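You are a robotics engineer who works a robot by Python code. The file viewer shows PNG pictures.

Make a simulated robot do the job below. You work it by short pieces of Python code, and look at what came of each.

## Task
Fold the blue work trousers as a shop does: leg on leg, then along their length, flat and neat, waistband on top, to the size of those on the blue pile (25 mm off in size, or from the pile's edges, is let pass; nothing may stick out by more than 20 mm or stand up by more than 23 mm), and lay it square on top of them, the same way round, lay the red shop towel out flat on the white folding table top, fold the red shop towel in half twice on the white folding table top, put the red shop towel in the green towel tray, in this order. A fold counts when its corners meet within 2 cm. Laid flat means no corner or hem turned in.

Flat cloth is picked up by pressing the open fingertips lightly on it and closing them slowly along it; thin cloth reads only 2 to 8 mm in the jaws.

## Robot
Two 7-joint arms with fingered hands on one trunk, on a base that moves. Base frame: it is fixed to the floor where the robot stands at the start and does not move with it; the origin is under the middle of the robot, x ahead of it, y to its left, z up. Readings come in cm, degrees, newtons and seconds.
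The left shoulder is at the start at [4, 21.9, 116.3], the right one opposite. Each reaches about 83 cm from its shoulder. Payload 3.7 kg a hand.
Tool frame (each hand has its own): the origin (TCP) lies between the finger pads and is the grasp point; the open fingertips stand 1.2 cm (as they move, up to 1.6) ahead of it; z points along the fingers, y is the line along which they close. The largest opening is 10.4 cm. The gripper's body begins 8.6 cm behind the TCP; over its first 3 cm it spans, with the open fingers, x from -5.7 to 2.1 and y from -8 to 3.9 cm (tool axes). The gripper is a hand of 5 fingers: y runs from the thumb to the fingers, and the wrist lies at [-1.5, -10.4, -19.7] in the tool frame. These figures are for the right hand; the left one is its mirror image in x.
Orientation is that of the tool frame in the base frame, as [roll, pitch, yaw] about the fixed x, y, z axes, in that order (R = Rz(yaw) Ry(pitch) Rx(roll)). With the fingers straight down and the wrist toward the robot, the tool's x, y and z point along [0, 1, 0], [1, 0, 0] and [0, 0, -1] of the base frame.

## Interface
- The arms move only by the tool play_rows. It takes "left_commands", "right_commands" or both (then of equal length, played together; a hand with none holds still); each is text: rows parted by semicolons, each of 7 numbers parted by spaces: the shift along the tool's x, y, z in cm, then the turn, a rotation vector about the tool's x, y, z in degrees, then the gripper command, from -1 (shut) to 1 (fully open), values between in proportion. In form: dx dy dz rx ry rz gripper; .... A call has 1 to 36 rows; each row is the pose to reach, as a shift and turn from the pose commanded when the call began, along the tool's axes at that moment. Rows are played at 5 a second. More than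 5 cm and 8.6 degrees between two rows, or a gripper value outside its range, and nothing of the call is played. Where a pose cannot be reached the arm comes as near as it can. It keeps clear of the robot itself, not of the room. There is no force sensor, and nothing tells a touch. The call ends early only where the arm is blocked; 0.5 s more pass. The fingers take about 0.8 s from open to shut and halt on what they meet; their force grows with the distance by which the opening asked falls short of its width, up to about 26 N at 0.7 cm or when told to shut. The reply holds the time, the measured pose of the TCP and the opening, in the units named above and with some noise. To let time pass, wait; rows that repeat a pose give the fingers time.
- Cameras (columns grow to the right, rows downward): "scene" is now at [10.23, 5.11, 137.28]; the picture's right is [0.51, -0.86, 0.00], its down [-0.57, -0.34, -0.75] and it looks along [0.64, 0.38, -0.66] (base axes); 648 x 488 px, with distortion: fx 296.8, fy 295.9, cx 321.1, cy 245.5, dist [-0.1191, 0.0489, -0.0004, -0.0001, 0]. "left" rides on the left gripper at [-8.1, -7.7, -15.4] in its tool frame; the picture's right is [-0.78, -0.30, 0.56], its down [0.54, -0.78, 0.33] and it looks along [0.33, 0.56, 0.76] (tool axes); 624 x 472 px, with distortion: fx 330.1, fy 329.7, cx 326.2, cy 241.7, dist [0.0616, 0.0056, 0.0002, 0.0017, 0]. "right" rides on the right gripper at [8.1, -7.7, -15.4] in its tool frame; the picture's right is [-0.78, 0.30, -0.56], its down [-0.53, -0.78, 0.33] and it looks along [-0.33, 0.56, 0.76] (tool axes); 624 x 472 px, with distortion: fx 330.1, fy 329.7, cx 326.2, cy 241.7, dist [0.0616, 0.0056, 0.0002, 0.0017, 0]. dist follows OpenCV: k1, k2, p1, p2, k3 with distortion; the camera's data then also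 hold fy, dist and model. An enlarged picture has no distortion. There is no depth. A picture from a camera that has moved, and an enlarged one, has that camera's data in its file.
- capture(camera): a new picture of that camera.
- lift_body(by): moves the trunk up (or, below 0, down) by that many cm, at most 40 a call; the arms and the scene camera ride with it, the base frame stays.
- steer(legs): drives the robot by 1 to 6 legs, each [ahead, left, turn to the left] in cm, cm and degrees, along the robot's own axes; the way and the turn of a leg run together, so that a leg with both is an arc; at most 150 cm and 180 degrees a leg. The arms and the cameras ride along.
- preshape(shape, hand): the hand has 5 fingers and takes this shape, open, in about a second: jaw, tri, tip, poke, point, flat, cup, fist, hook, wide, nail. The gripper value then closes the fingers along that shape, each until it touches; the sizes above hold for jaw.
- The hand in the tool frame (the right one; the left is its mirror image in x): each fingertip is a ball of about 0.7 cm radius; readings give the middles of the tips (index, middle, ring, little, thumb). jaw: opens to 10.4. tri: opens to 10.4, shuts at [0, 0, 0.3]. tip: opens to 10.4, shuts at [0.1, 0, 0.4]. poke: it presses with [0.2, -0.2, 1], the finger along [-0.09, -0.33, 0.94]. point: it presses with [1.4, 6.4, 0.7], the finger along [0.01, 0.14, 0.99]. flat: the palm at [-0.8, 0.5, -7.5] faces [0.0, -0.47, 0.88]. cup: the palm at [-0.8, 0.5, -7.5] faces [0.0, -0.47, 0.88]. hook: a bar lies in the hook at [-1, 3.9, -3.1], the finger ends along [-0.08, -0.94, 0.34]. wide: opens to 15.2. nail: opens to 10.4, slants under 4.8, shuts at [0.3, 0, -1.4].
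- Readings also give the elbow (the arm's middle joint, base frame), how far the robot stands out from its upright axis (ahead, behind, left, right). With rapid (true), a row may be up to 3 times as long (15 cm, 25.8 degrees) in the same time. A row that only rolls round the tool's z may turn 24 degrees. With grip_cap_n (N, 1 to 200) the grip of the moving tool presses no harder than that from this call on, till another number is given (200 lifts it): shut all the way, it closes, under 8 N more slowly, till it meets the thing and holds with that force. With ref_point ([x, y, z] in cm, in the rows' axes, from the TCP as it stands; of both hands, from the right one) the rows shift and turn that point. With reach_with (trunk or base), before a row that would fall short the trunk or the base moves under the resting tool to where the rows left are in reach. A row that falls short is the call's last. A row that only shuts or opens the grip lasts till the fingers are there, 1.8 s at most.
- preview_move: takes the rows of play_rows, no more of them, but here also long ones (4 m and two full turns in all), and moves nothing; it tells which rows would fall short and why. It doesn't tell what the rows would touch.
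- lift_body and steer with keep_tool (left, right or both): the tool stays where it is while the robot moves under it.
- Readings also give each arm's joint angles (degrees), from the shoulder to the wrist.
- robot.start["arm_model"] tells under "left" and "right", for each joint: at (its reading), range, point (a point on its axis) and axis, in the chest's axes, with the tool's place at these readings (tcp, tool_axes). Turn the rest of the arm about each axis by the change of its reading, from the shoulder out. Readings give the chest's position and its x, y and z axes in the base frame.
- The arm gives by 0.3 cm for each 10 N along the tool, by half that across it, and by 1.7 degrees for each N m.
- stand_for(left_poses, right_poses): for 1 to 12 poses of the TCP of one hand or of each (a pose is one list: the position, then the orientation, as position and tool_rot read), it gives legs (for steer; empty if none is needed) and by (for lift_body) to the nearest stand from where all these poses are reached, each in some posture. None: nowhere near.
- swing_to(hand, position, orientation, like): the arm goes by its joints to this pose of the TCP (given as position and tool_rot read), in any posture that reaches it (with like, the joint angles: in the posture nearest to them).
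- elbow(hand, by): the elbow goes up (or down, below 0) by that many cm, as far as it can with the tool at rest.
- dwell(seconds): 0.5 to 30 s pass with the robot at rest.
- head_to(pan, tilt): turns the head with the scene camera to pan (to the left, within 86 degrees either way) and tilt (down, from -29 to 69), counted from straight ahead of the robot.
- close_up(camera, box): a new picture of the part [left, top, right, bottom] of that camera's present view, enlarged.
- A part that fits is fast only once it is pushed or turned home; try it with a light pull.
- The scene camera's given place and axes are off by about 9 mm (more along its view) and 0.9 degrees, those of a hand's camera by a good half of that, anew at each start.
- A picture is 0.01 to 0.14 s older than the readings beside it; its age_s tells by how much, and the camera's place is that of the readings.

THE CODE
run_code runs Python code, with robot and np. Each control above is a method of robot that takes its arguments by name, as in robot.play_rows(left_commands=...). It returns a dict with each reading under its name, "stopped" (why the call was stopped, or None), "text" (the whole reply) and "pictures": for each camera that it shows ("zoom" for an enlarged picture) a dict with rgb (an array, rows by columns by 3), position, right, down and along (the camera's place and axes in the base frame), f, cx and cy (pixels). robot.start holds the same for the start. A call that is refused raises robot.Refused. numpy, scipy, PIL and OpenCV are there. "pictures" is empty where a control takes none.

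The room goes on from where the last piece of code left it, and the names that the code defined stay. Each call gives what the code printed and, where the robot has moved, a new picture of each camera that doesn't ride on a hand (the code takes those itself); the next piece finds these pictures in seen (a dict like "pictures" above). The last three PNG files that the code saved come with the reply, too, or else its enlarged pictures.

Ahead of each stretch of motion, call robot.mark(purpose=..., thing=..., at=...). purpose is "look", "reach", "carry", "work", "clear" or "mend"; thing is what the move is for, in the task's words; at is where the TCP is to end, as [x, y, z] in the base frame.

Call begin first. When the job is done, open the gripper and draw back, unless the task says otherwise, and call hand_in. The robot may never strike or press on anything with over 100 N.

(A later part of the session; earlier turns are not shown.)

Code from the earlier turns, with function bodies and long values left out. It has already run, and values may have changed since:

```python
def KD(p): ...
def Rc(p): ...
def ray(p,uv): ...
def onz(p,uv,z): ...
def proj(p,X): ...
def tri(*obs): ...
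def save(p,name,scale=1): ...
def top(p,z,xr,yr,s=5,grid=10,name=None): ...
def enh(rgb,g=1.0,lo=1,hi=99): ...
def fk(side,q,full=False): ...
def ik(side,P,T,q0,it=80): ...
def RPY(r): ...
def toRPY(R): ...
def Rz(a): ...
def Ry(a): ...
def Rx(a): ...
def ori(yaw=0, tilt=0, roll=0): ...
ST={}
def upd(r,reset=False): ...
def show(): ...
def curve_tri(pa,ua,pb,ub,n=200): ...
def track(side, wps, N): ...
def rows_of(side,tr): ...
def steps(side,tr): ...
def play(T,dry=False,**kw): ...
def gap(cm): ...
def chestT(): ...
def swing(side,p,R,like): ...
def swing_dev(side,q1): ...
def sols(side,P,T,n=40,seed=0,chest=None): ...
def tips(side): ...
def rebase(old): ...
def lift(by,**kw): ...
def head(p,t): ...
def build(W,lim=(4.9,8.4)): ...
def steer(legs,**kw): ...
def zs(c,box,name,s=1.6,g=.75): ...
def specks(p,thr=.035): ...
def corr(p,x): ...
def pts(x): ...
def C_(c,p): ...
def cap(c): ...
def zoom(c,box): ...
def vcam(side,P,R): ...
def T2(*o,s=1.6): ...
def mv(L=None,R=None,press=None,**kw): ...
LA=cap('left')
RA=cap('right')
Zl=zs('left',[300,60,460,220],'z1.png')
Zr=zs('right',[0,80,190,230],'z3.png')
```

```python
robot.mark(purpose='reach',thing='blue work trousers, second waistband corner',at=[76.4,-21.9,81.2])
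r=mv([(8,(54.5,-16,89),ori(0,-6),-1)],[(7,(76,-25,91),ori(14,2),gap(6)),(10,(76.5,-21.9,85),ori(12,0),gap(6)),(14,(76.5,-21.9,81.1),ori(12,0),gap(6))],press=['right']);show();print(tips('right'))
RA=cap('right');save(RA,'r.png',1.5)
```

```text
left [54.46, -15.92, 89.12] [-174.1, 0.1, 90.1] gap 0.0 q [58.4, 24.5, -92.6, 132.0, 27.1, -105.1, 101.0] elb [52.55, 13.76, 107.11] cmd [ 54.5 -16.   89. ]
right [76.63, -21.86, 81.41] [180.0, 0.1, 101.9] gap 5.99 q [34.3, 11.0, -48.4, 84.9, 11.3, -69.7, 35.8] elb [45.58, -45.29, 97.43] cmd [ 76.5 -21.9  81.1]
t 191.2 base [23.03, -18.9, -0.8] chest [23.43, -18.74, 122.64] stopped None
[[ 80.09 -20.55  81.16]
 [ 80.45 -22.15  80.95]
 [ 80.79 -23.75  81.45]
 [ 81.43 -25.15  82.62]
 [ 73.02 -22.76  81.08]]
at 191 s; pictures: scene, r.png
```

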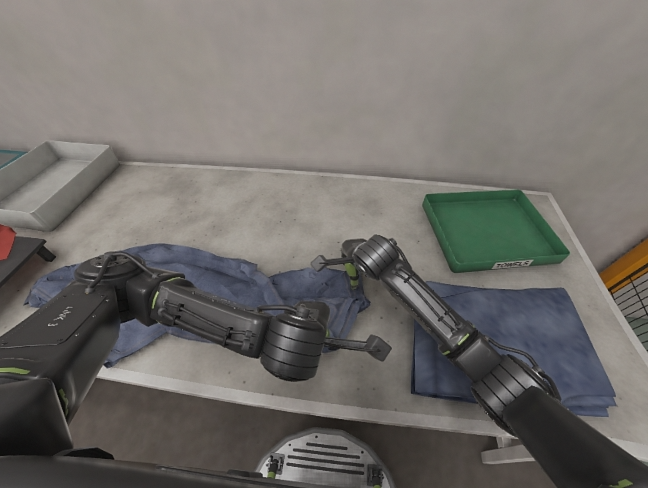

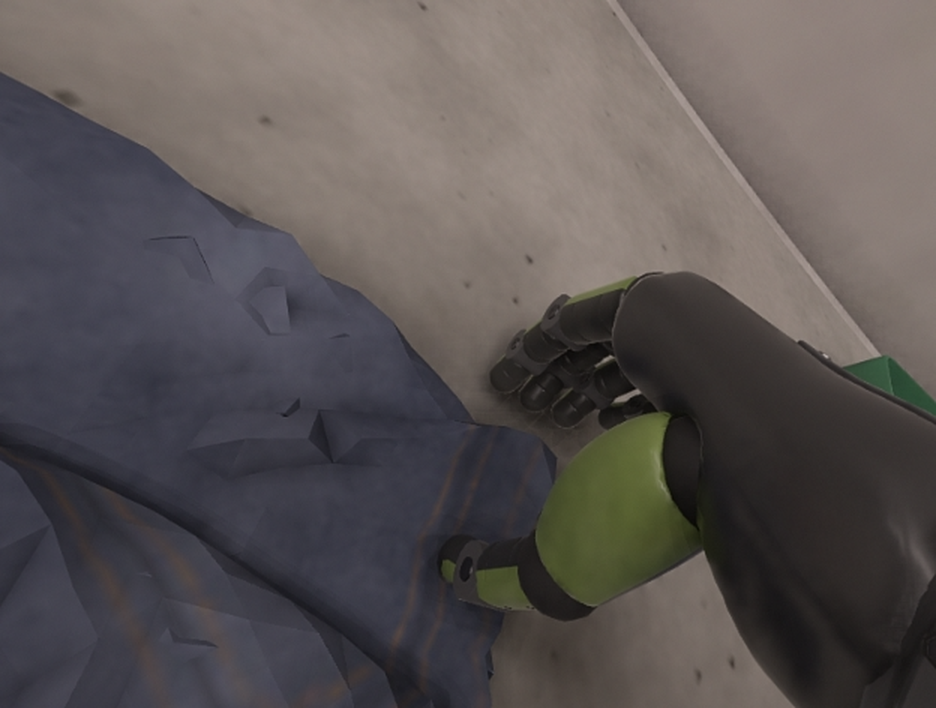

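```python
r=mv(R=[(7,None,None,-1),(9,None,None,-1)],press=True);print(ST['right_finger_gap'],ST['right_fingertips'])
robot.mark(purpose='work',thing='blue work trousers, spread the waistband',at=[86,-14,102])
r=mv([(10,(56,-14,102),ori(0,0),-1)],[(3,(77.5,-21,86),None,-1),(10,(86,-14,102),ori(15,10),-1)]);show();print(ST['left_fingertips'],ST['right_fingertips'])
RA=cap('right');save(RA,'r.png',1.3);LA=cap('left');save(LA,'l.png',1.3)
```

```text
1.08 [[0.57, 1.32, 0.41], [-1.17, 1.35, 0.4], [-2.8, 0.67, 0.03], [-4.21, 1.02, -1.22], [0.21, -0.45, -0.15]]
left [56.15, -13.95, 101.91] [-179.6, 0.1, 90.0] gap 0.0 q [90.0, 25.3, -92.4, 141.9, 54.7, -104.7, 113.5] elb [57.02, 14.33, 122.41] cmd [ 56. -14. 102.]
right [86.02, -14.09, 102.01] [170.0, 0.3, 104.6] gap 0.0 q [60.1, -0.9, -46.8, 74.5, 17.5, -77.0, 33.1] elb [54.98, -39.08, 107.85] cmd [ 86. -14. 102.]
t 197.2 base [23.03, -18.9, -0.8] chest [23.51, -18.7, 122.61] stopped None
[[-0.55, 0.52, 0.51], [1.29, 0.57, 0.5], [2.77, 0.15, 0.05], [4.23, 0.16, -1.35], [0.11, -0.8, 0.42]] [[0.66, 1.16, 0.67], [-1.21, 0.86, 0.44], [-2.81, 0.05, 0.08], [-4.3, 0.37, -1.28], [0.41, -0.31, 0.05]]
at 197 s; pictures: scene, r.png, l.png
```

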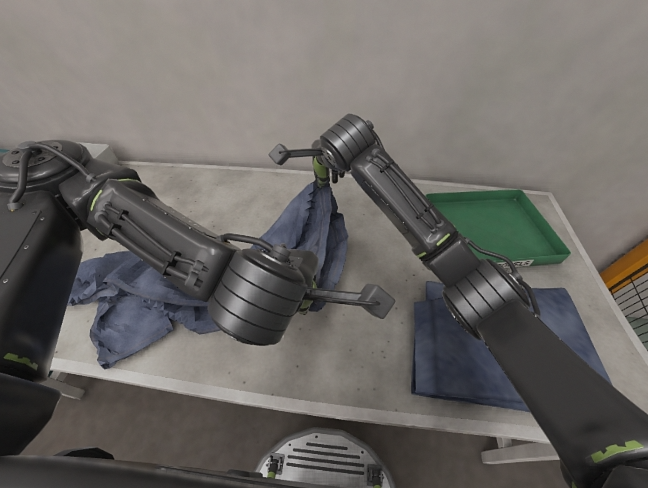

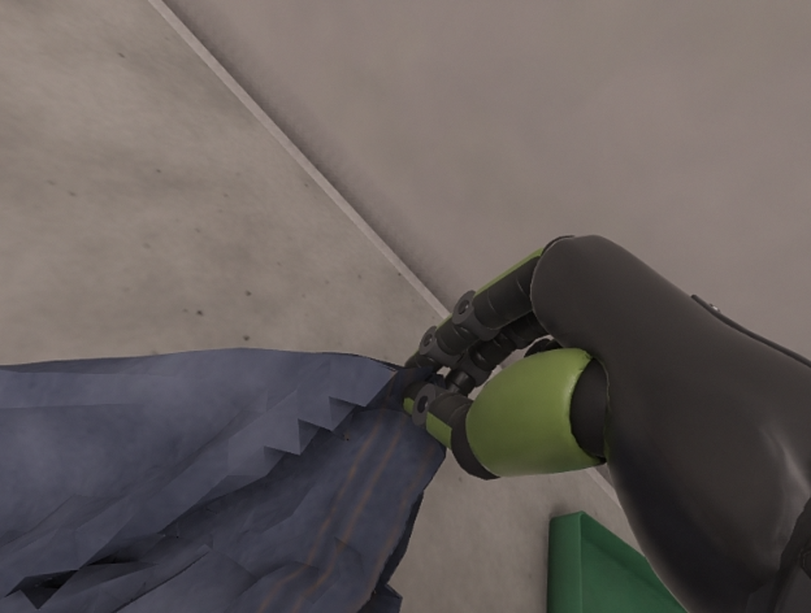

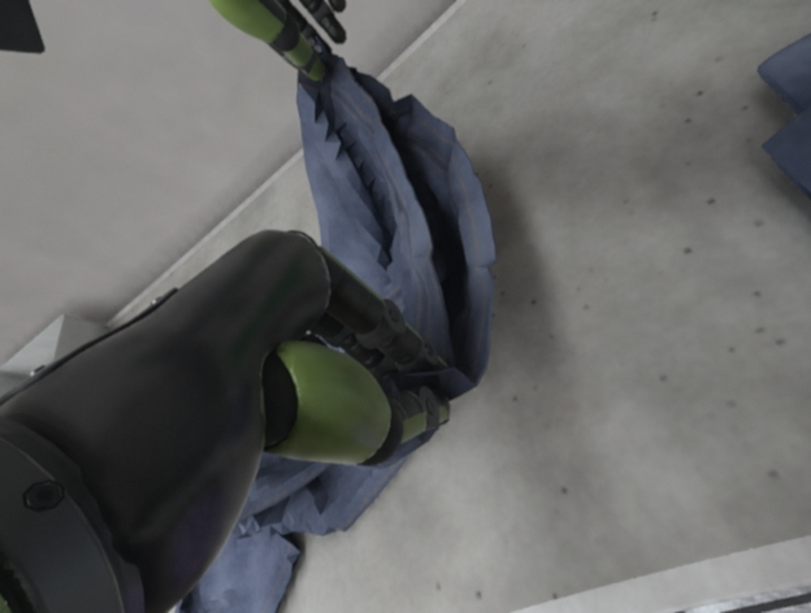

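```python
Zr=zs('right',[270,230,410,370],'z1.png',1.2)
def chest_at(x,y,h,z=122.7): return (np.array([x,y,z])+Rz(h)@[.4,0,0],Rz(h))
def best(side,P,R,ch,n=6):
    o=sols(side,P,R,n,chest=ch)
    o=[a for a in o if a[1][1]<88]
    return max(o,key=lambda a:a[0]) if o else None
for hd in(30,45,60):
    print('heading',hd)
    ch=chest_at(22,0,hd)
    for y,z,t in[(30,182,88),(40,182,88),(22,150,55),(12,120,25),(0,95,8),(-12,84,3)]:
        a=best('left',(55,y,z),ori(20,t),ch);b=best('right',(88,y,z),ori(30,t),ch)
        print(y,z,a and (a[0],a[1].tolist()),b and (b[0],b[1].tolist()))
```

```text
heading 30
30 182 (30.5, [131.0, 7.0, -29.0, 65.0, 18.0, -63.0, 26.0]) None
40 182 (37.1, [128.0, 14.0, -24.0, 58.0, 27.0, -54.0, 15.0]) None
22 150 (25.2, [140.0, 30.0, -73.0, 116.0, 57.0, -90.0, 78.0]) (48.7, [118.0, 26.0, -76.0, 71.0, 37.0, -59.0, 54.0])
12 120 (10.0, [119.0, 7.0, -83.0, 132.0, 62.0, -105.0, 112.0]) (44.6, [99.0, 49.0, -82.0, 99.0, 49.0, -65.0, 57.0])
0 95 (6.6, [77.0, -16.0, -103.0, 112.0, 35.0, -108.0, 115.0]) (45.2, [33.0, 48.0, -26.0, 99.0, 37.0, -67.0, 26.0])
-12 84 None (55.2, [15.0, 58.0, -22.0, 89.0, 50.0, -47.0, 14.0])
heading 45
30 182 (29.1, [141.0, 8.0, -57.0, 54.0, 39.0, -44.0, 47.0]) None
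40 182 (32.8, [137.0, 11.0, -56.0, 44.0, 51.0, -32.0, 31.0]) None
22 150 (33.5, [132.0, 19.0, -67.0, 110.0, 52.0, -81.0, 76.0]) (46.2, [121.0, 46.0, -77.0, 86.0, 37.0, -69.0, 53.0])
12 120 (19.4, [127.0, -1.0, -87.0, 125.0, 61.0, -86.0, 110.0]) (31.5, [101.0, 73.0, -82.0, 112.0, 49.0, -70.0, 58.0])
0 95 None (33.9, [4.0, 41.0, 18.0, 110.0, 33.0, -77.0, 13.0])
-12 84 None (46.6, [-14.0, 38.0, 32.0, 97.0, 44.0, -62.0, -5.0])
heading 60
30 182 (19.3, [146.0, -4.0, -67.0, 39.0, 54.0, -27.0, 51.0]) None
40 182 None None
22 150 (29.3, [126.0, 6.0, -60.0, 103.0, 48.0, -74.0, 71.0]) (37.0, [127.0, 65.0, -77.0, 97.0, 36.0, -78.0, 47.0])
12 120 (13.3, [129.0, -10.0, -86.0, 118.0, 59.0, -75.0, 105.0]) (22.1, [11.0, 70.0, 28.0, 122.0, 43.0, -90.0, 39.0])
0 95 None (27.2, [-24.0, 39.0, 49.0, 117.0, 40.0, -74.0, 13.0])
-12 84 None (36.8, [-29.0, 27.0, 59.0, 100.0, 49.0, -64.0, -14.0])
at 197 s; pictures: z1.png
```

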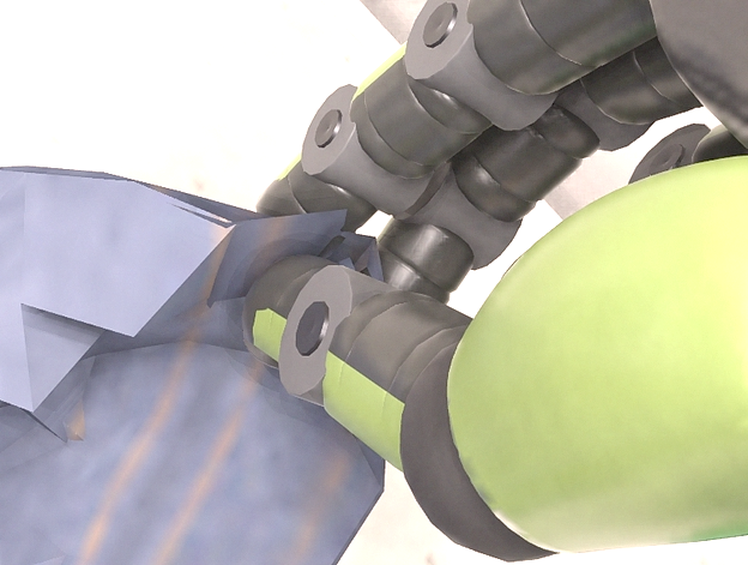

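```python
robot.mark(purpose='work',thing='blue work trousers, hang them out',at=[75,42,181])
Lw=[(8,(61,-13,116),ori(-5,8),-1),(18,(62,-8,142),ori(-10,35),-1)]
Rw=[(8,(89,-25,116),ori(10,22),-1),(18,(86,-29,142),ori(5,48),-1)]
r=mv(Lw,Rw);show()
r=steer([[-4,66,0]]);show()
head(0,25)
b=np.array(ST['robot x, y, heading'][:2]+[0])
Lw=[(20,b+(34,13,181),ori(-15,80),-1)];Rw=[(20,b+(56,-10,181),ori(5,85),-1)]
r=mv(Lw,Rw);show();print(ST['left_fingertips'],ST['right_fingertips'])
save(cap('left'),'l.png',1.2);save(cap('right'),'r.png',1.2)
```

```text
left [61.68, -8.09, 142.17] [144.7, -0.3, 80.3] gap 0.0 q [129.4, 41.7, -61.1, 121.2, 74.6, -98.7, 68.3] elb [46.45, 22.29, 139.07] cmd [ 62.  -8. 142.]
right [86.09, -29.12, 141.97] [131.9, -0.3, 95.5] gap 0.0 q [87.1, 13.3, -31.7, 91.2, 17.6, -82.6, 30.4] elb [57.6, -47.62, 122.82] cmd [ 86. -29. 142.]
t 201.4 base [23.03, -18.9, -0.8] chest [23.48, -18.7, 122.65] stopped None
left [58.67, 55.94, 142.04] [144.8, -0.3, 80.2] gap 0.0 q [129.4, 41.6, -61.1, 121.2, 74.6, -98.8, 68.4] elb [43.26, 86.86, 139.25] cmd [ 58.99  56.03 141.87]
right [82.92, 34.79, 141.98] [131.9, -0.3, 95.3] gap 0.0 q [87.1, 13.3, -31.7, 91.3, 17.6, -82.7, 30.5] elb [54.46, 16.51, 122.71] cmd [ 82.83  34.91 142.01]
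t 205.9 base [20.19, 45.21, -1.0] chest [20.31, 45.48, 122.55] stopped None
left [54.06, 58.18, 180.83] [100.0, -0.1, 74.9] gap 0.0 q [151.0, 26.1, -54.1, 70.1, 53.9, -69.6, 36.6] elb [37.77, 79.28, 148.65] cmd [ 54.19  58.21 181.  ]
right [76.13, 35.33, 181.09] [95.2, 0.2, 95.0] gap 0.0 q [134.6, -0.5, -32.5, 32.1, 16.2, -41.3, 23.1] elb [44.89, 24.29, 146.06] cmd [ 76.19  35.21 181.  ]
t 211.8 base [20.19, 45.21, -1.0] chest [20.24, 45.33, 122.68] stopped None
[[-0.55, 0.52, 0.51], [1.2, 0.46, 0.41], [2.76, 0.02, 0.07], [4.23, 0.16, -1.35], [0.04, -0.62, 0.26]] [[0.77, 1.3, 0.55], [-1.15, 0.79, 0.37], [-2.81, 0.05, 0.08], [-4.19, 0.36, -1.3], [0.43, -0.15, 0.15]]
at 212 s; pictures: scene, l.png, r.png
```

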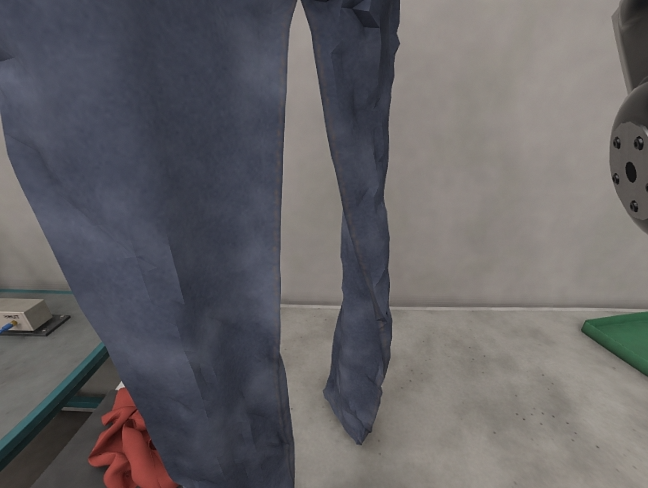

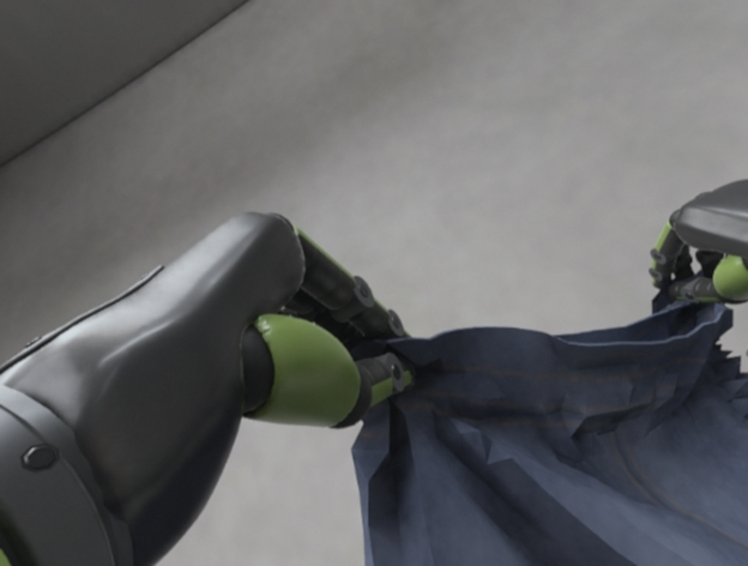

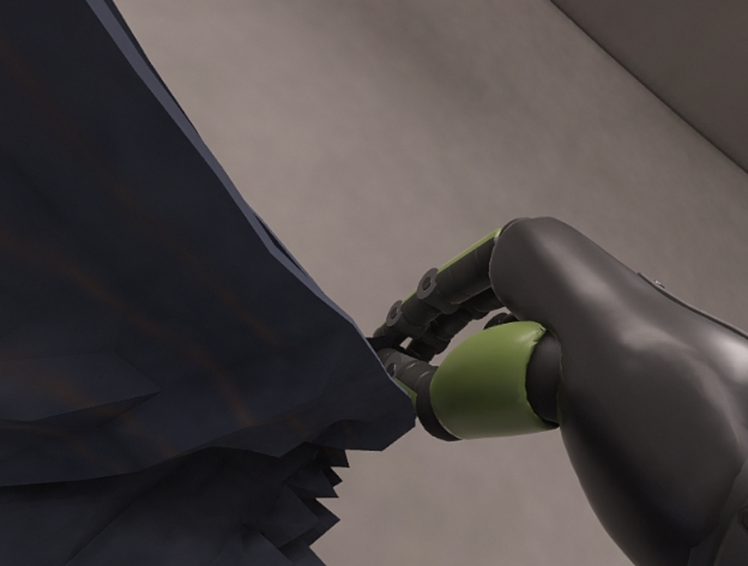

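```python
head(8,48)
PB=cap('scene');save(PB,'s.png',1.5)
Zs=zs('scene',[320,160,480,340],'z1.png',1.4)
```

```text
at 218 s; pictures: scene, s.png, z1.png
```

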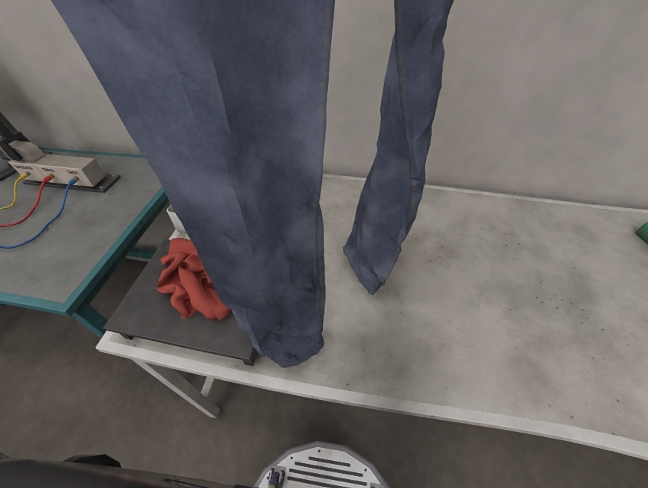

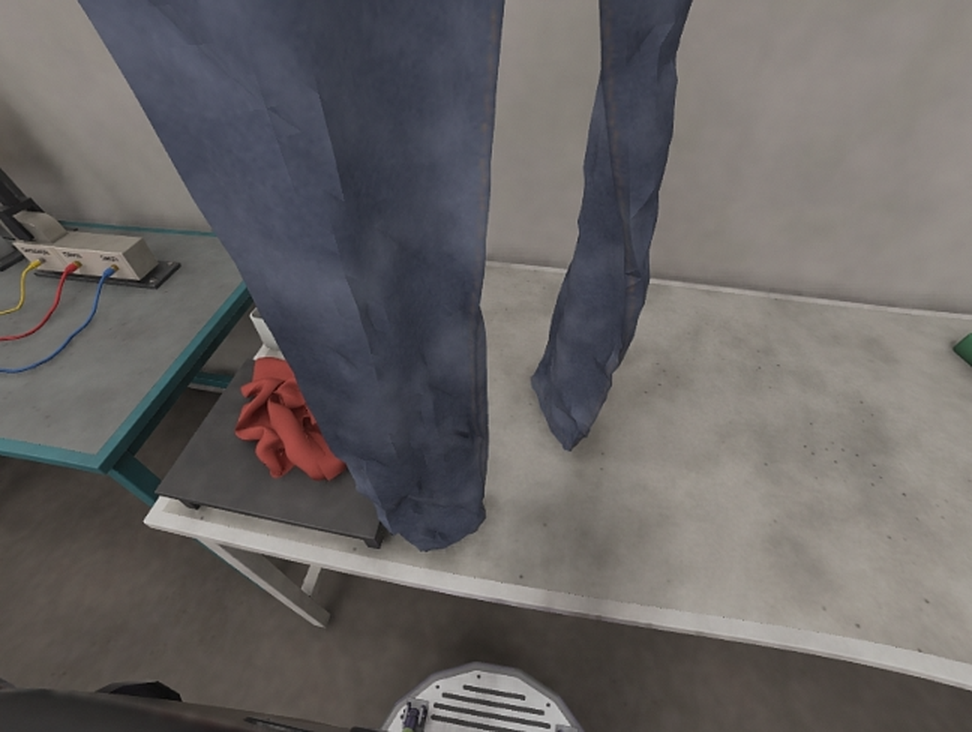

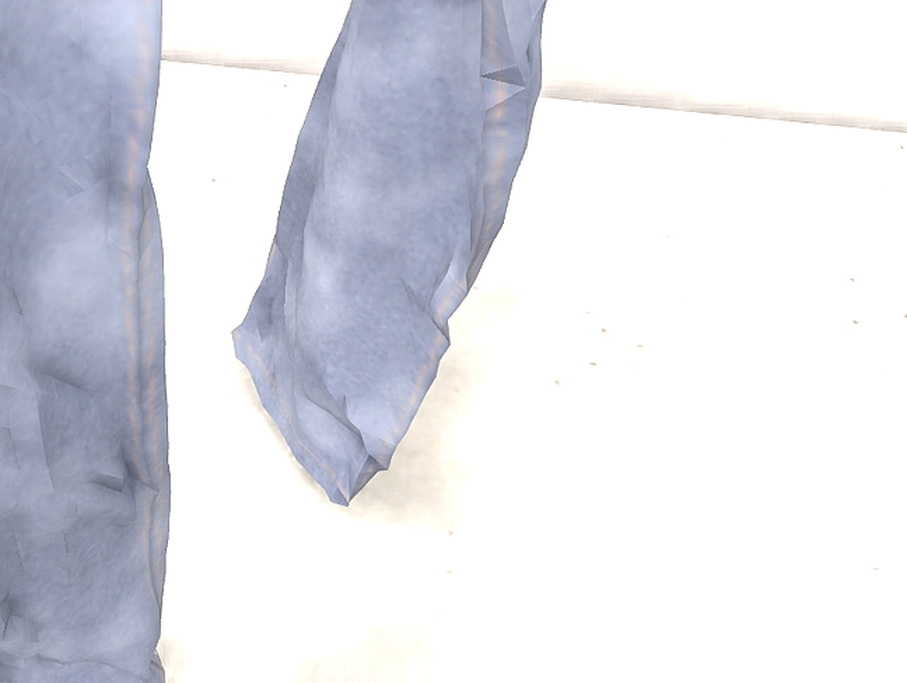

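```python
robot.mark(purpose='work',thing='blue work trousers, lay them out flat',at=[84,-31,83])
r=mv([(12,(54,45,166),ori(-12,60),-1)],[(12,(86,41,166),ori(8,72),-1)]);show()
r=steer([[0,-30,0]]);show()
head(18,50)
y=ST['robot x, y, heading'][1]
Lw=[(10,(54.5,y-5,132),ori(-22,22),-1),(21,(53,y-6,98),ori(-22,0),-1)];Rw=[(10,(86.5,y-7,132),ori(8,40),-1),(21,(85.5,y-7,98),ori(10,12),-1)]
r=mv(Lw,Rw);show();print(ST['left_fingertips'],ST['right_fingertips'])
save(cap('scene'),'s1.png')
r=steer([[0,-31,0]]);show()
save(cap('left'),'l.png',1.2);save(cap('right'),'r.png',1.2)
```

```text
left [53.98, 45.07, 166.04] [119.9, 0.1, 78.1] gap 0.0 q [149.2, 15.4, -59.3, 85.1, 57.2, -93.0, 57.4] elb [39.5, 73.68, 149.76] cmd [ 54.  45. 166.]
right [86.18, 40.99, 165.95] [107.6, -0.1, 97.8] gap 0.0 q [116.8, -1.2, -36.5, 44.6, 13.3, -47.0, 30.7] elb [51.04, 25.08, 138.29] cmd [ 86.  41. 166.]
t 220.6 base [20.19, 45.21, -1.0] chest [20.37, 45.45, 122.68] stopped None
left [53.52, 14.74, 165.97] [119.9, 0.0, 78.1] gap 0.0 q [149.2, 15.4, -59.3, 85.2, 57.2, -93.1, 57.5] elb [38.99, 43.94, 150.0] cmd [ 53.54  14.67 165.93]
right [85.82, 10.54, 165.93] [107.6, -0.1, 97.7] gap 0.0 q [116.9, -1.3, -36.4, 44.5, 13.3, -46.9, 30.7] elb [50.65, -5.39, 138.3] cmd [ 85.64  10.55 165.98]
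t 223.4 base [19.4, 15.28, -1.0] chest [19.89, 15.03, 122.72] stopped None
left [53.03, 9.25, 97.92] [-180.0, -0.1, 68.0] gap 0.0 q [89.5, 11.8, -100.5, 128.6, 46.1, -87.5, 99.7] elb [55.15, 41.09, 121.99] cmd [53.    9.28 98.  ]
right [85.45, 8.24, 98.19] [167.8, 0.1, 99.9] gap 0.0 q [56.9, 14.4, -48.3, 78.4, 22.6, -68.1, 34.0] elb [49.79, -13.85, 106.7] cmd [85.5   8.28 98.  ]
t 230.0 base [19.4, 15.28, -1.0] chest [19.87, 15.22, 122.53] stopped None
[[-0.59, 0.57, 0.52], [1.27, 0.3, 0.37], [2.76, 0.02, 0.07], [4.23, 0.16, -1.35], [0.0, -0.51, 0.29]] [[0.71, 1.21, 0.67], [-1.05, 0.71, 0.41], [-2.81, 0.05, 0.08], [-4.19, 0.36, -1.3], [0.4, -0.31, 0.05]]
left [52.37, -21.53, 97.8] [-179.9, -0.2, 67.9] gap 0.0 q [89.5, 12.4, -100.6, 129.1, 45.9, -87.5, 99.7] elb [54.94, 10.58, 122.01] cmd [ 52.34 -21.5   97.88]
right [85.16, -22.47, 98.18] [168.0, -0.1, 99.8] gap 0.0 q [57.0, 14.1, -48.3, 78.0, 22.6, -68.2, 34.0] elb [49.26, -44.55, 106.73] cmd [ 85.21 -22.43  97.99]
t 232.2 base [19.18, -15.57, -1.1] chest [19.3, -15.83, 122.68] stopped None
at 233 s; pictures: scene, s1.png, l.png, r.png
```

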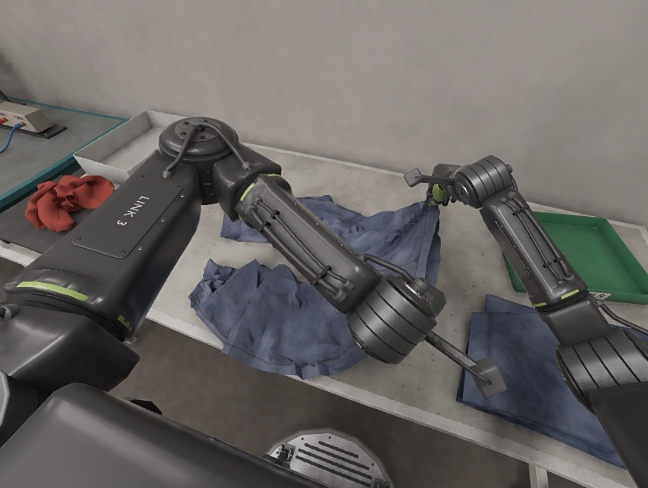

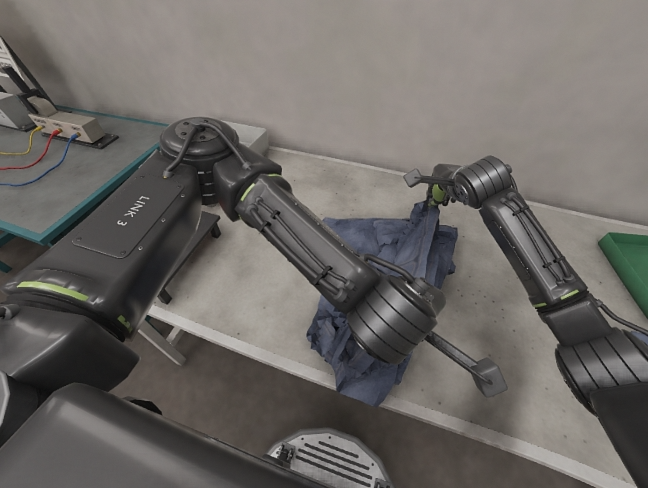

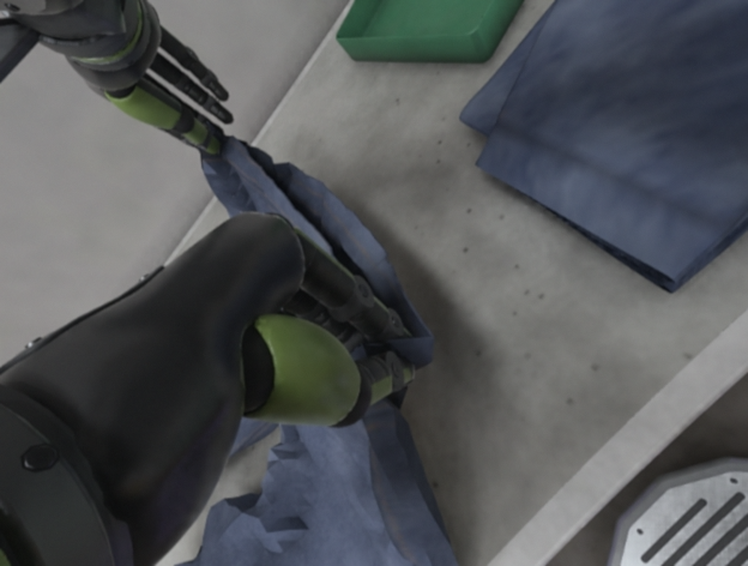

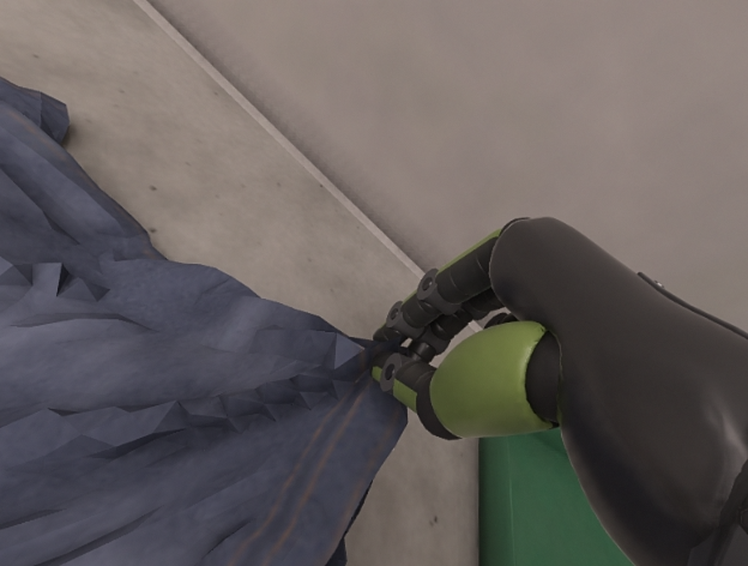

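```python
r=mv([(8,(53,-29,83),ori(-25,0),-1),(9,None,None,-1),(13,None,None,gap(5))],[(8,(85.5,-34,83.5),ori(15,10),-1)]);
robot.mark(purpose='reach',thing='blue work trousers, far leg hem',at=[85,30,82])
r=mv([(4,(54,-27,93),ori(-25,0),gap(6)),(11,(66,-2,104),ori(-15,8),gap(6)),(19,(72,42,106),ori(-15,15),gap(6))]);show()
r=steer([[3,24,0]],keep_tool='right');show()
head(4,52)
PB=cap('scene');LB=cap('left');save(LB,'l.png',1.5)
Zs=zs('scene',[170,190,490,400],'z1.png')
```

```text
left [72.34, 42.13, 105.93] [165.0, 0.1, 74.6] gap 5.97 q [86.9, 82.2, -87.5, 65.0, 124.2, -47.1, -45.6] elb [30.09, 37.56, 122.91] cmd [ 72.  42. 106.]
right [85.44, -33.95, 83.43] [169.8, 0.0, 105.2] gap 0.0 q [46.6, 23.8, -47.6, 62.0, 37.6, -40.8, 12.2] elb [44.96, -49.43, 103.81] cmd [ 85.42 -34.17  83.43]
t 244.3 base [19.18, -15.55, -1.1] chest [19.28, -15.22, 123.01] stopped None
left [75.49, 65.9, 105.94] [165.0, 0.0, 74.9] gap 5.97 q [86.7, 82.2, -87.5, 64.9, 124.4, -47.0, -45.8] elb [33.47, 61.31, 122.89] cmd [ 75.15  65.77 106.01]
right [85.38, -34.16, 83.34] [169.9, -0.2, 105.3] gap 0.0 q [44.4, 41.4, -36.8, 48.3, 80.0, -39.3, -36.3] elb [44.06, -34.11, 106.68] cmd [ 85.36 -34.38  83.34]
t 249.9 base [22.38, 7.83, -1.1] chest [22.68, 8.29, 123.12] stopped None
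at 251 s; pictures: scene, l.png, z1.png
```

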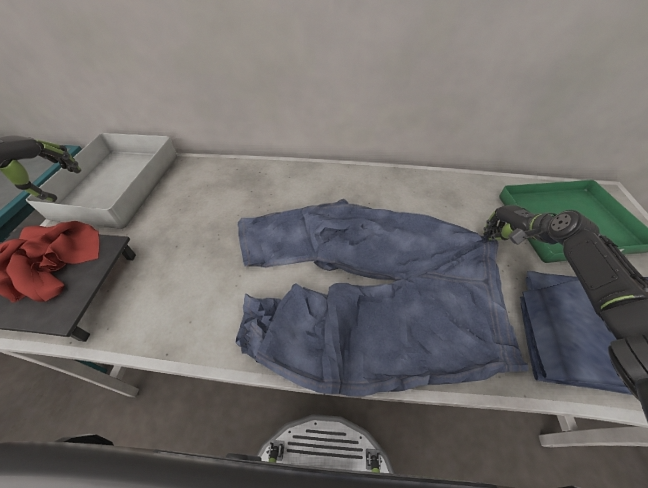

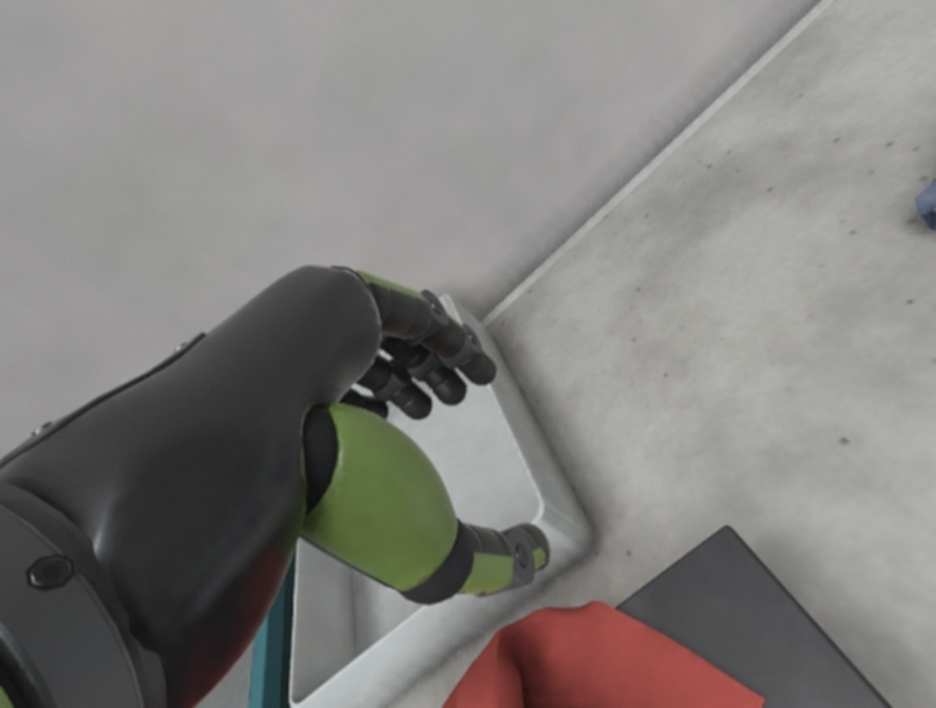

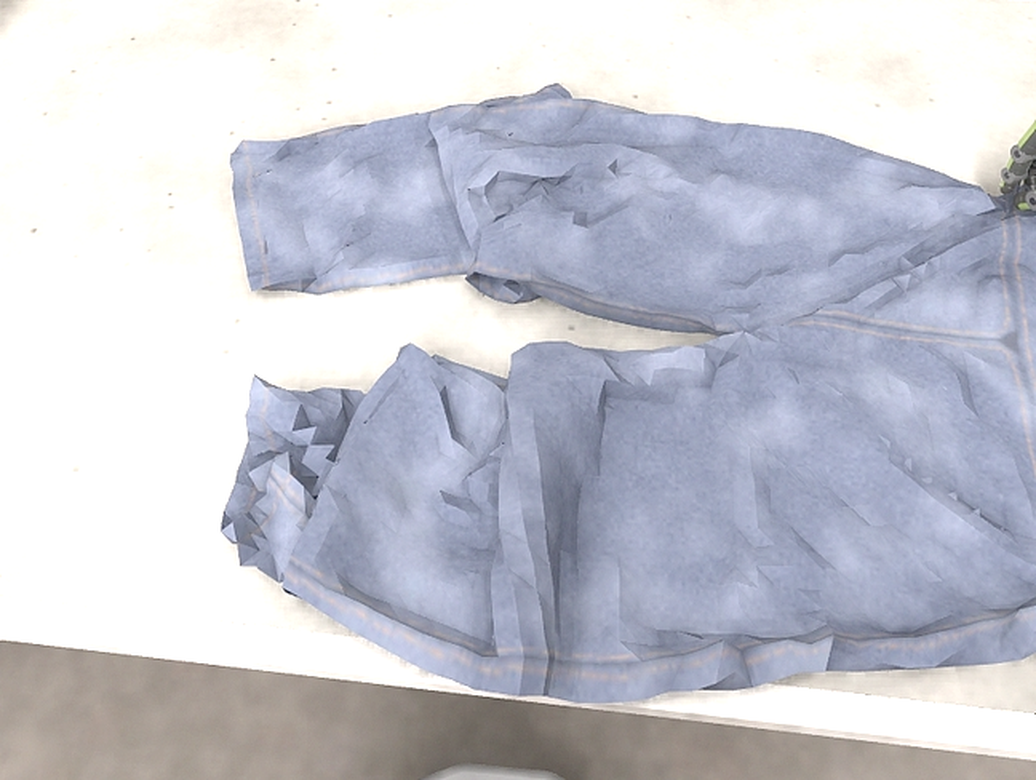

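```python
def bright(im,g=.8):
    a=im.astype('f4');return (np.clip(a/170,0,1)**g*255).astype('u1')
def topz(box,z,xr,yr,s,name,grid=5):
    p=zoom('scene',box);q=dict(p);q['rgb']=bright(p['rgb']);top(q,z,xr,yr,s,grid,name);return p
Zs=topz([215,170,545,410],80.8,(40,105),(-45,45),12,'t.png')
Zs2=zs('scene',[220,270,320,375],'z1.png')
```

```text
at 251 s; pictures: t.png, z1.png
```

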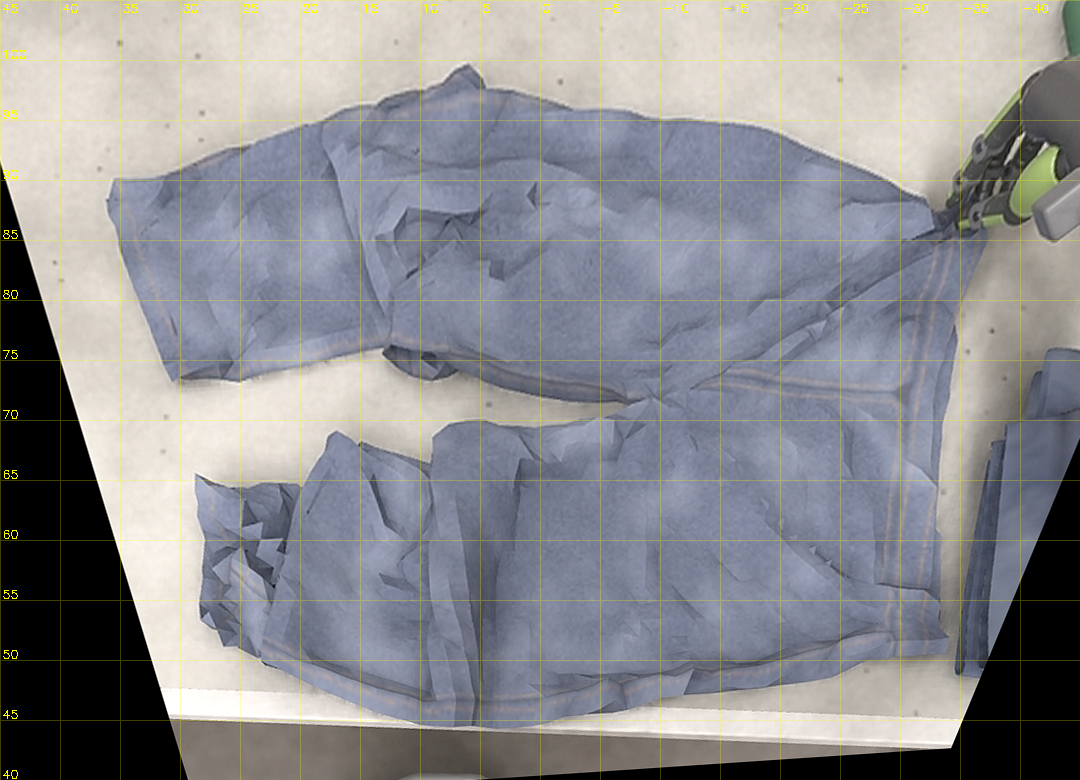

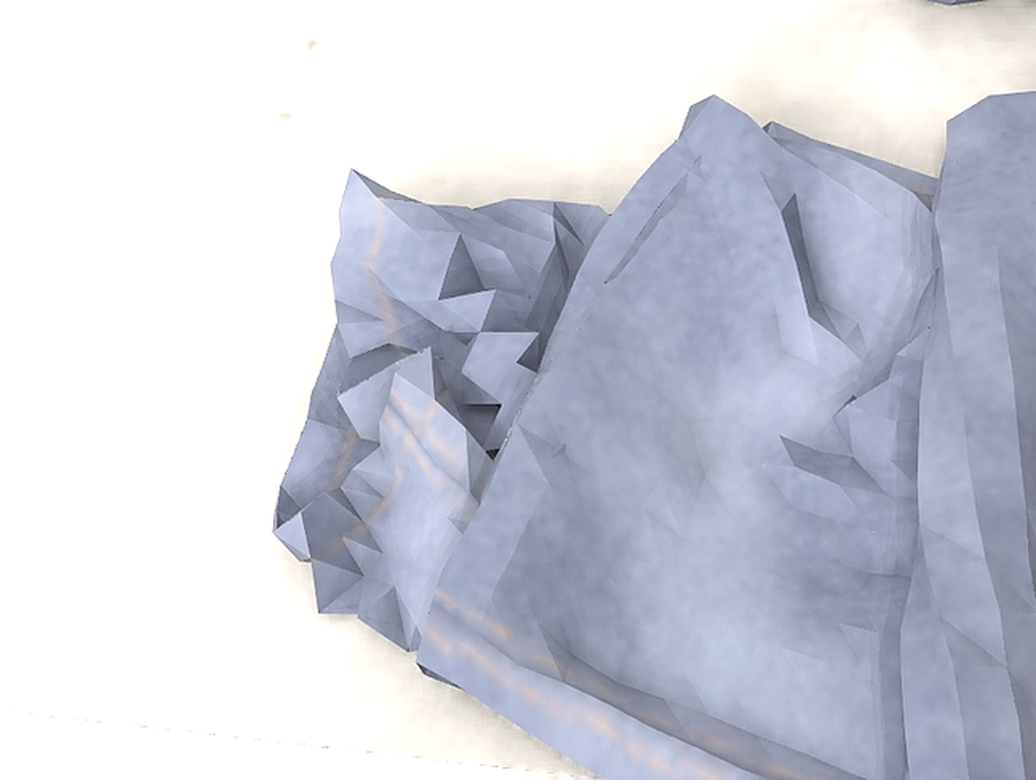

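```python
robot.mark(purpose='reach',thing='blue work trousers, far leg hem',at=[88.6,32.8,81.1])
r=mv([(9,(87,37,92),ori(8,8),gap(6)),(13,(88.6,32.8,84.5),ori(14,3),gap(6)),(17,(88.6,32.8,81.0),ori(14,2),gap(6))],press=['left']);show();print(tips('left'))
LB=cap('left');save(LB,'l.png',1.5)
```

```text
left [88.89, 32.76, 81.39] [178.1, -0.2, 103.7] gap 5.97 q [69.9, 29.8, -97.7, 57.6, 44.0, -43.7, 69.1] elb [53.76, 43.87, 113.23] cmd [88.6 32.8 81. ]
right [85.42, -34.18, 83.34] [169.7, -0.2, 105.1] gap 0.0 q [44.2, 41.7, -36.8, 48.8, 79.9, -39.3, -35.9] elb [43.95, -34.27, 106.83] cmd [ 85.37 -34.16  83.34]
t 254.9 base [22.38, 7.82, -1.1] chest [22.69, 8.19, 123.02] stopped None
[[92.64 33.04 81.13]
 [92.27 34.73 81.12]
 [91.92 36.37 81.6 ]
 [91.65 37.72 82.74]
 [85.2  31.91 81.01]]
at 255 s; pictures: scene, l.png
```

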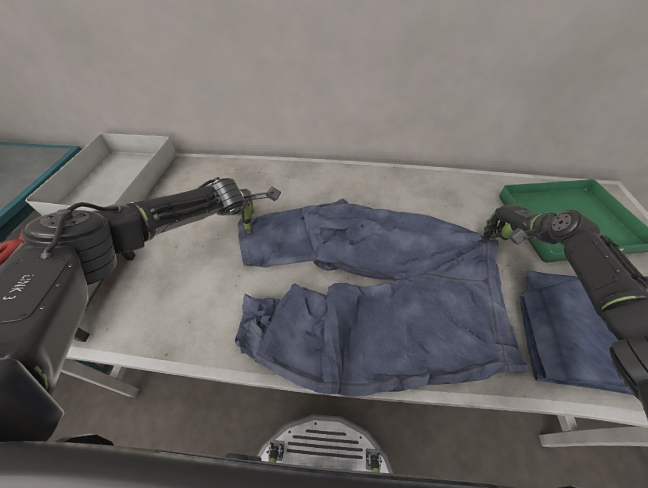

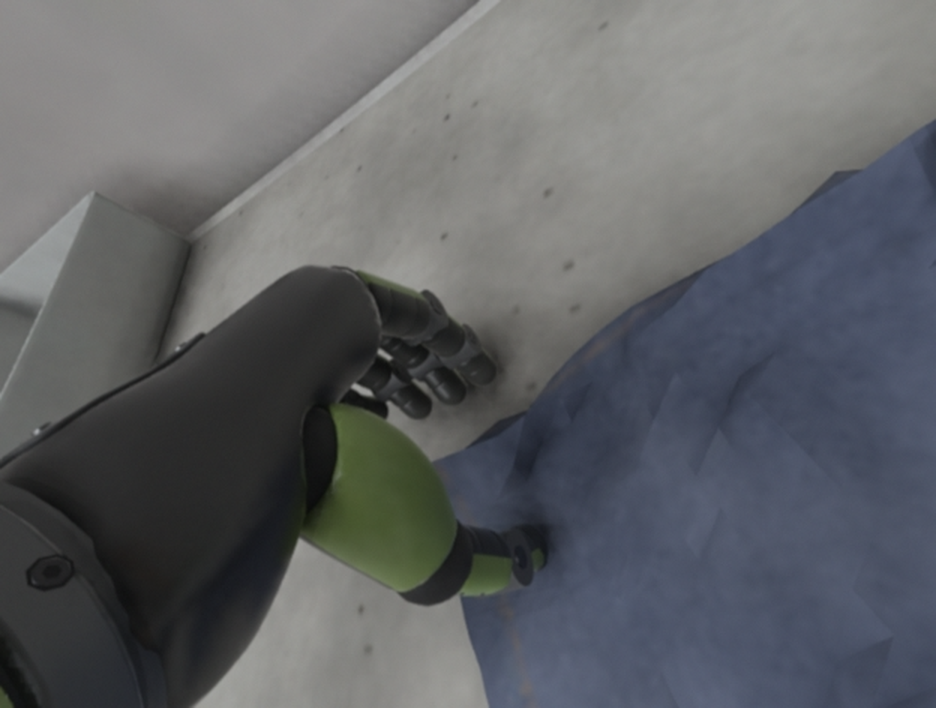

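```python
r=mv([(7,(88.0,32.7,81.0),None,-1),(9,None,None,-1)],press=True);print(ST['left_finger_gap'],ST['left_fingertips'])
robot.mark(purpose='work',thing='blue work trousers, straighten the far leg',at=[88,55,95])
r=mv([(4,(88,35,88),ori(10,8),-1),(14,(88,54,96),ori(5,22),-1)],[(4,(85,-35,86),ori(10,12),-1),(14,(84,-38,95),ori(0,20),-1)]);show();print(ST['left_fingertips'],ST['right_fingertips'])
Zs=zs('scene',[100,130,560,420],'z1.png')
```

```text
0.81 [[-0.79, 1.36, 0.36], [1.1, 1.0, 0.21], [2.84, 0.72, 0.05], [4.23, 0.95, -1.16], [-0.2, 0.18, -0.21]]
left [87.86, 53.63, 96.14] [157.9, 0.1, 94.8] gap 0.22 q [79.6, 63.1, -99.4, 73.1, 42.7, -18.4, 55.1] elb [43.12, 57.08, 120.04] cmd [88. 54. 96.]
right [83.99, -37.89, 94.91] [160.1, 0.0, 89.9] gap 0.0 q [36.4, 56.7, -31.5, 77.0, 55.8, -36.0, 7.6] elb [37.52, -39.76, 110.0] cmd [ 84. -38.  95.]
t 262.3 base [22.38, 7.82, -1.1] chest [22.73, 8.17, 123.31] stopped None
[[-0.8, 1.42, 0.56], [1.16, 0.73, 0.3], [2.87, 0.37, 0.2], [4.14, 0.64, -1.21], [-0.24, 0.29, -0.1]] [[0.92, 1.18, 0.52], [-1.08, 0.6, 0.31], [-2.81, 0.05, 0.08], [-4.19, 0.36, -1.3], [0.52, -0.24, 0.15]]
at 262 s; pictures: scene, z1.png
```

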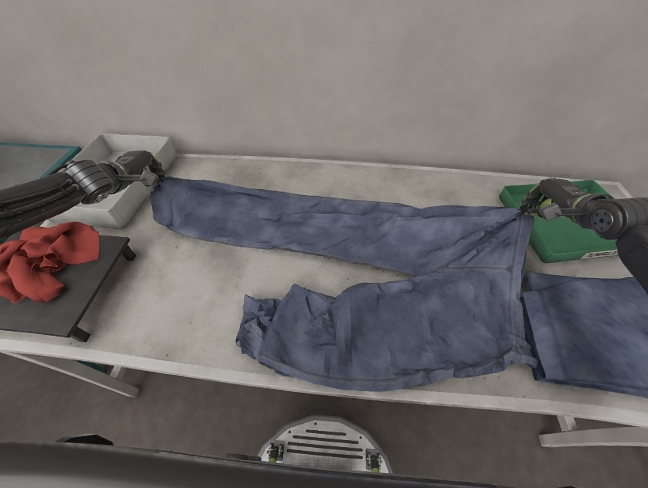

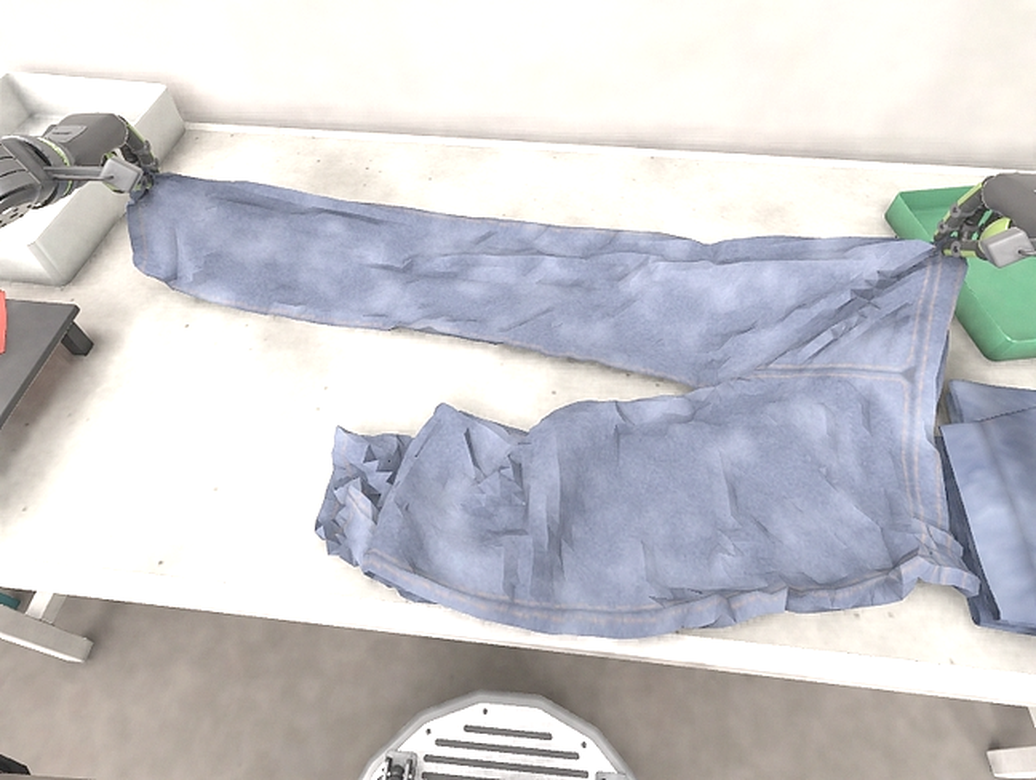

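```python
robot.mark(purpose='work',thing='blue work trousers, lay the far leg flat',at=[91.5,58,82.3])
Lw=[(6,(90,58,88),ori(8,26),-1),(11,(91.5,58.3,82.3),ori(10,28),-1)]
Rw=[(6,(85,-33.5,88),ori(-3,22),-1),(11,(86.5,-33.2,82.3),ori(-5,22),-1)]
r=mv(Lw,Rw);show();print(tips('left'),tips('right'))
save(cap('left'),'l.png',1.3);save(cap('right'),'r.png',1.3)
```

```text
left [91.66, 58.68, 82.19] [152.2, -0.4, 100.2] gap 0.22 q [54.8, 38.0, -74.8, 23.8, 23.2, 5.8, 59.6] elb [48.87, 47.53, 108.54] cmd [91.5 58.3 82.3]
right [86.45, -33.27, 82.45] [157.6, -0.1, 85.1] gap 0.0 q [31.0, 39.0, -30.1, 63.0, 30.8, -23.1, 19.0] elb [40.01, -33.13, 102.28] cmd [ 86.5 -33.2  82.3]
t 265.3 base [22.38, 7.82, -1.1] chest [22.73, 8.17, 123.31] stopped None
[[93.3  58.16 82.35]
 [92.23 59.96 82.27]
 [91.55 61.46 82.42]
 [90.93 62.75 83.59]
 [91.91 58.48 82.41]] [[ 87.81 -32.46  82.42]
 [ 87.04 -34.41  82.32]
 [ 86.29 -36.08  82.39]
 [ 85.93 -37.43  83.78]
 [ 86.33 -32.74  82.22]]
at 265 s; pictures: scene, l.png, r.png
```

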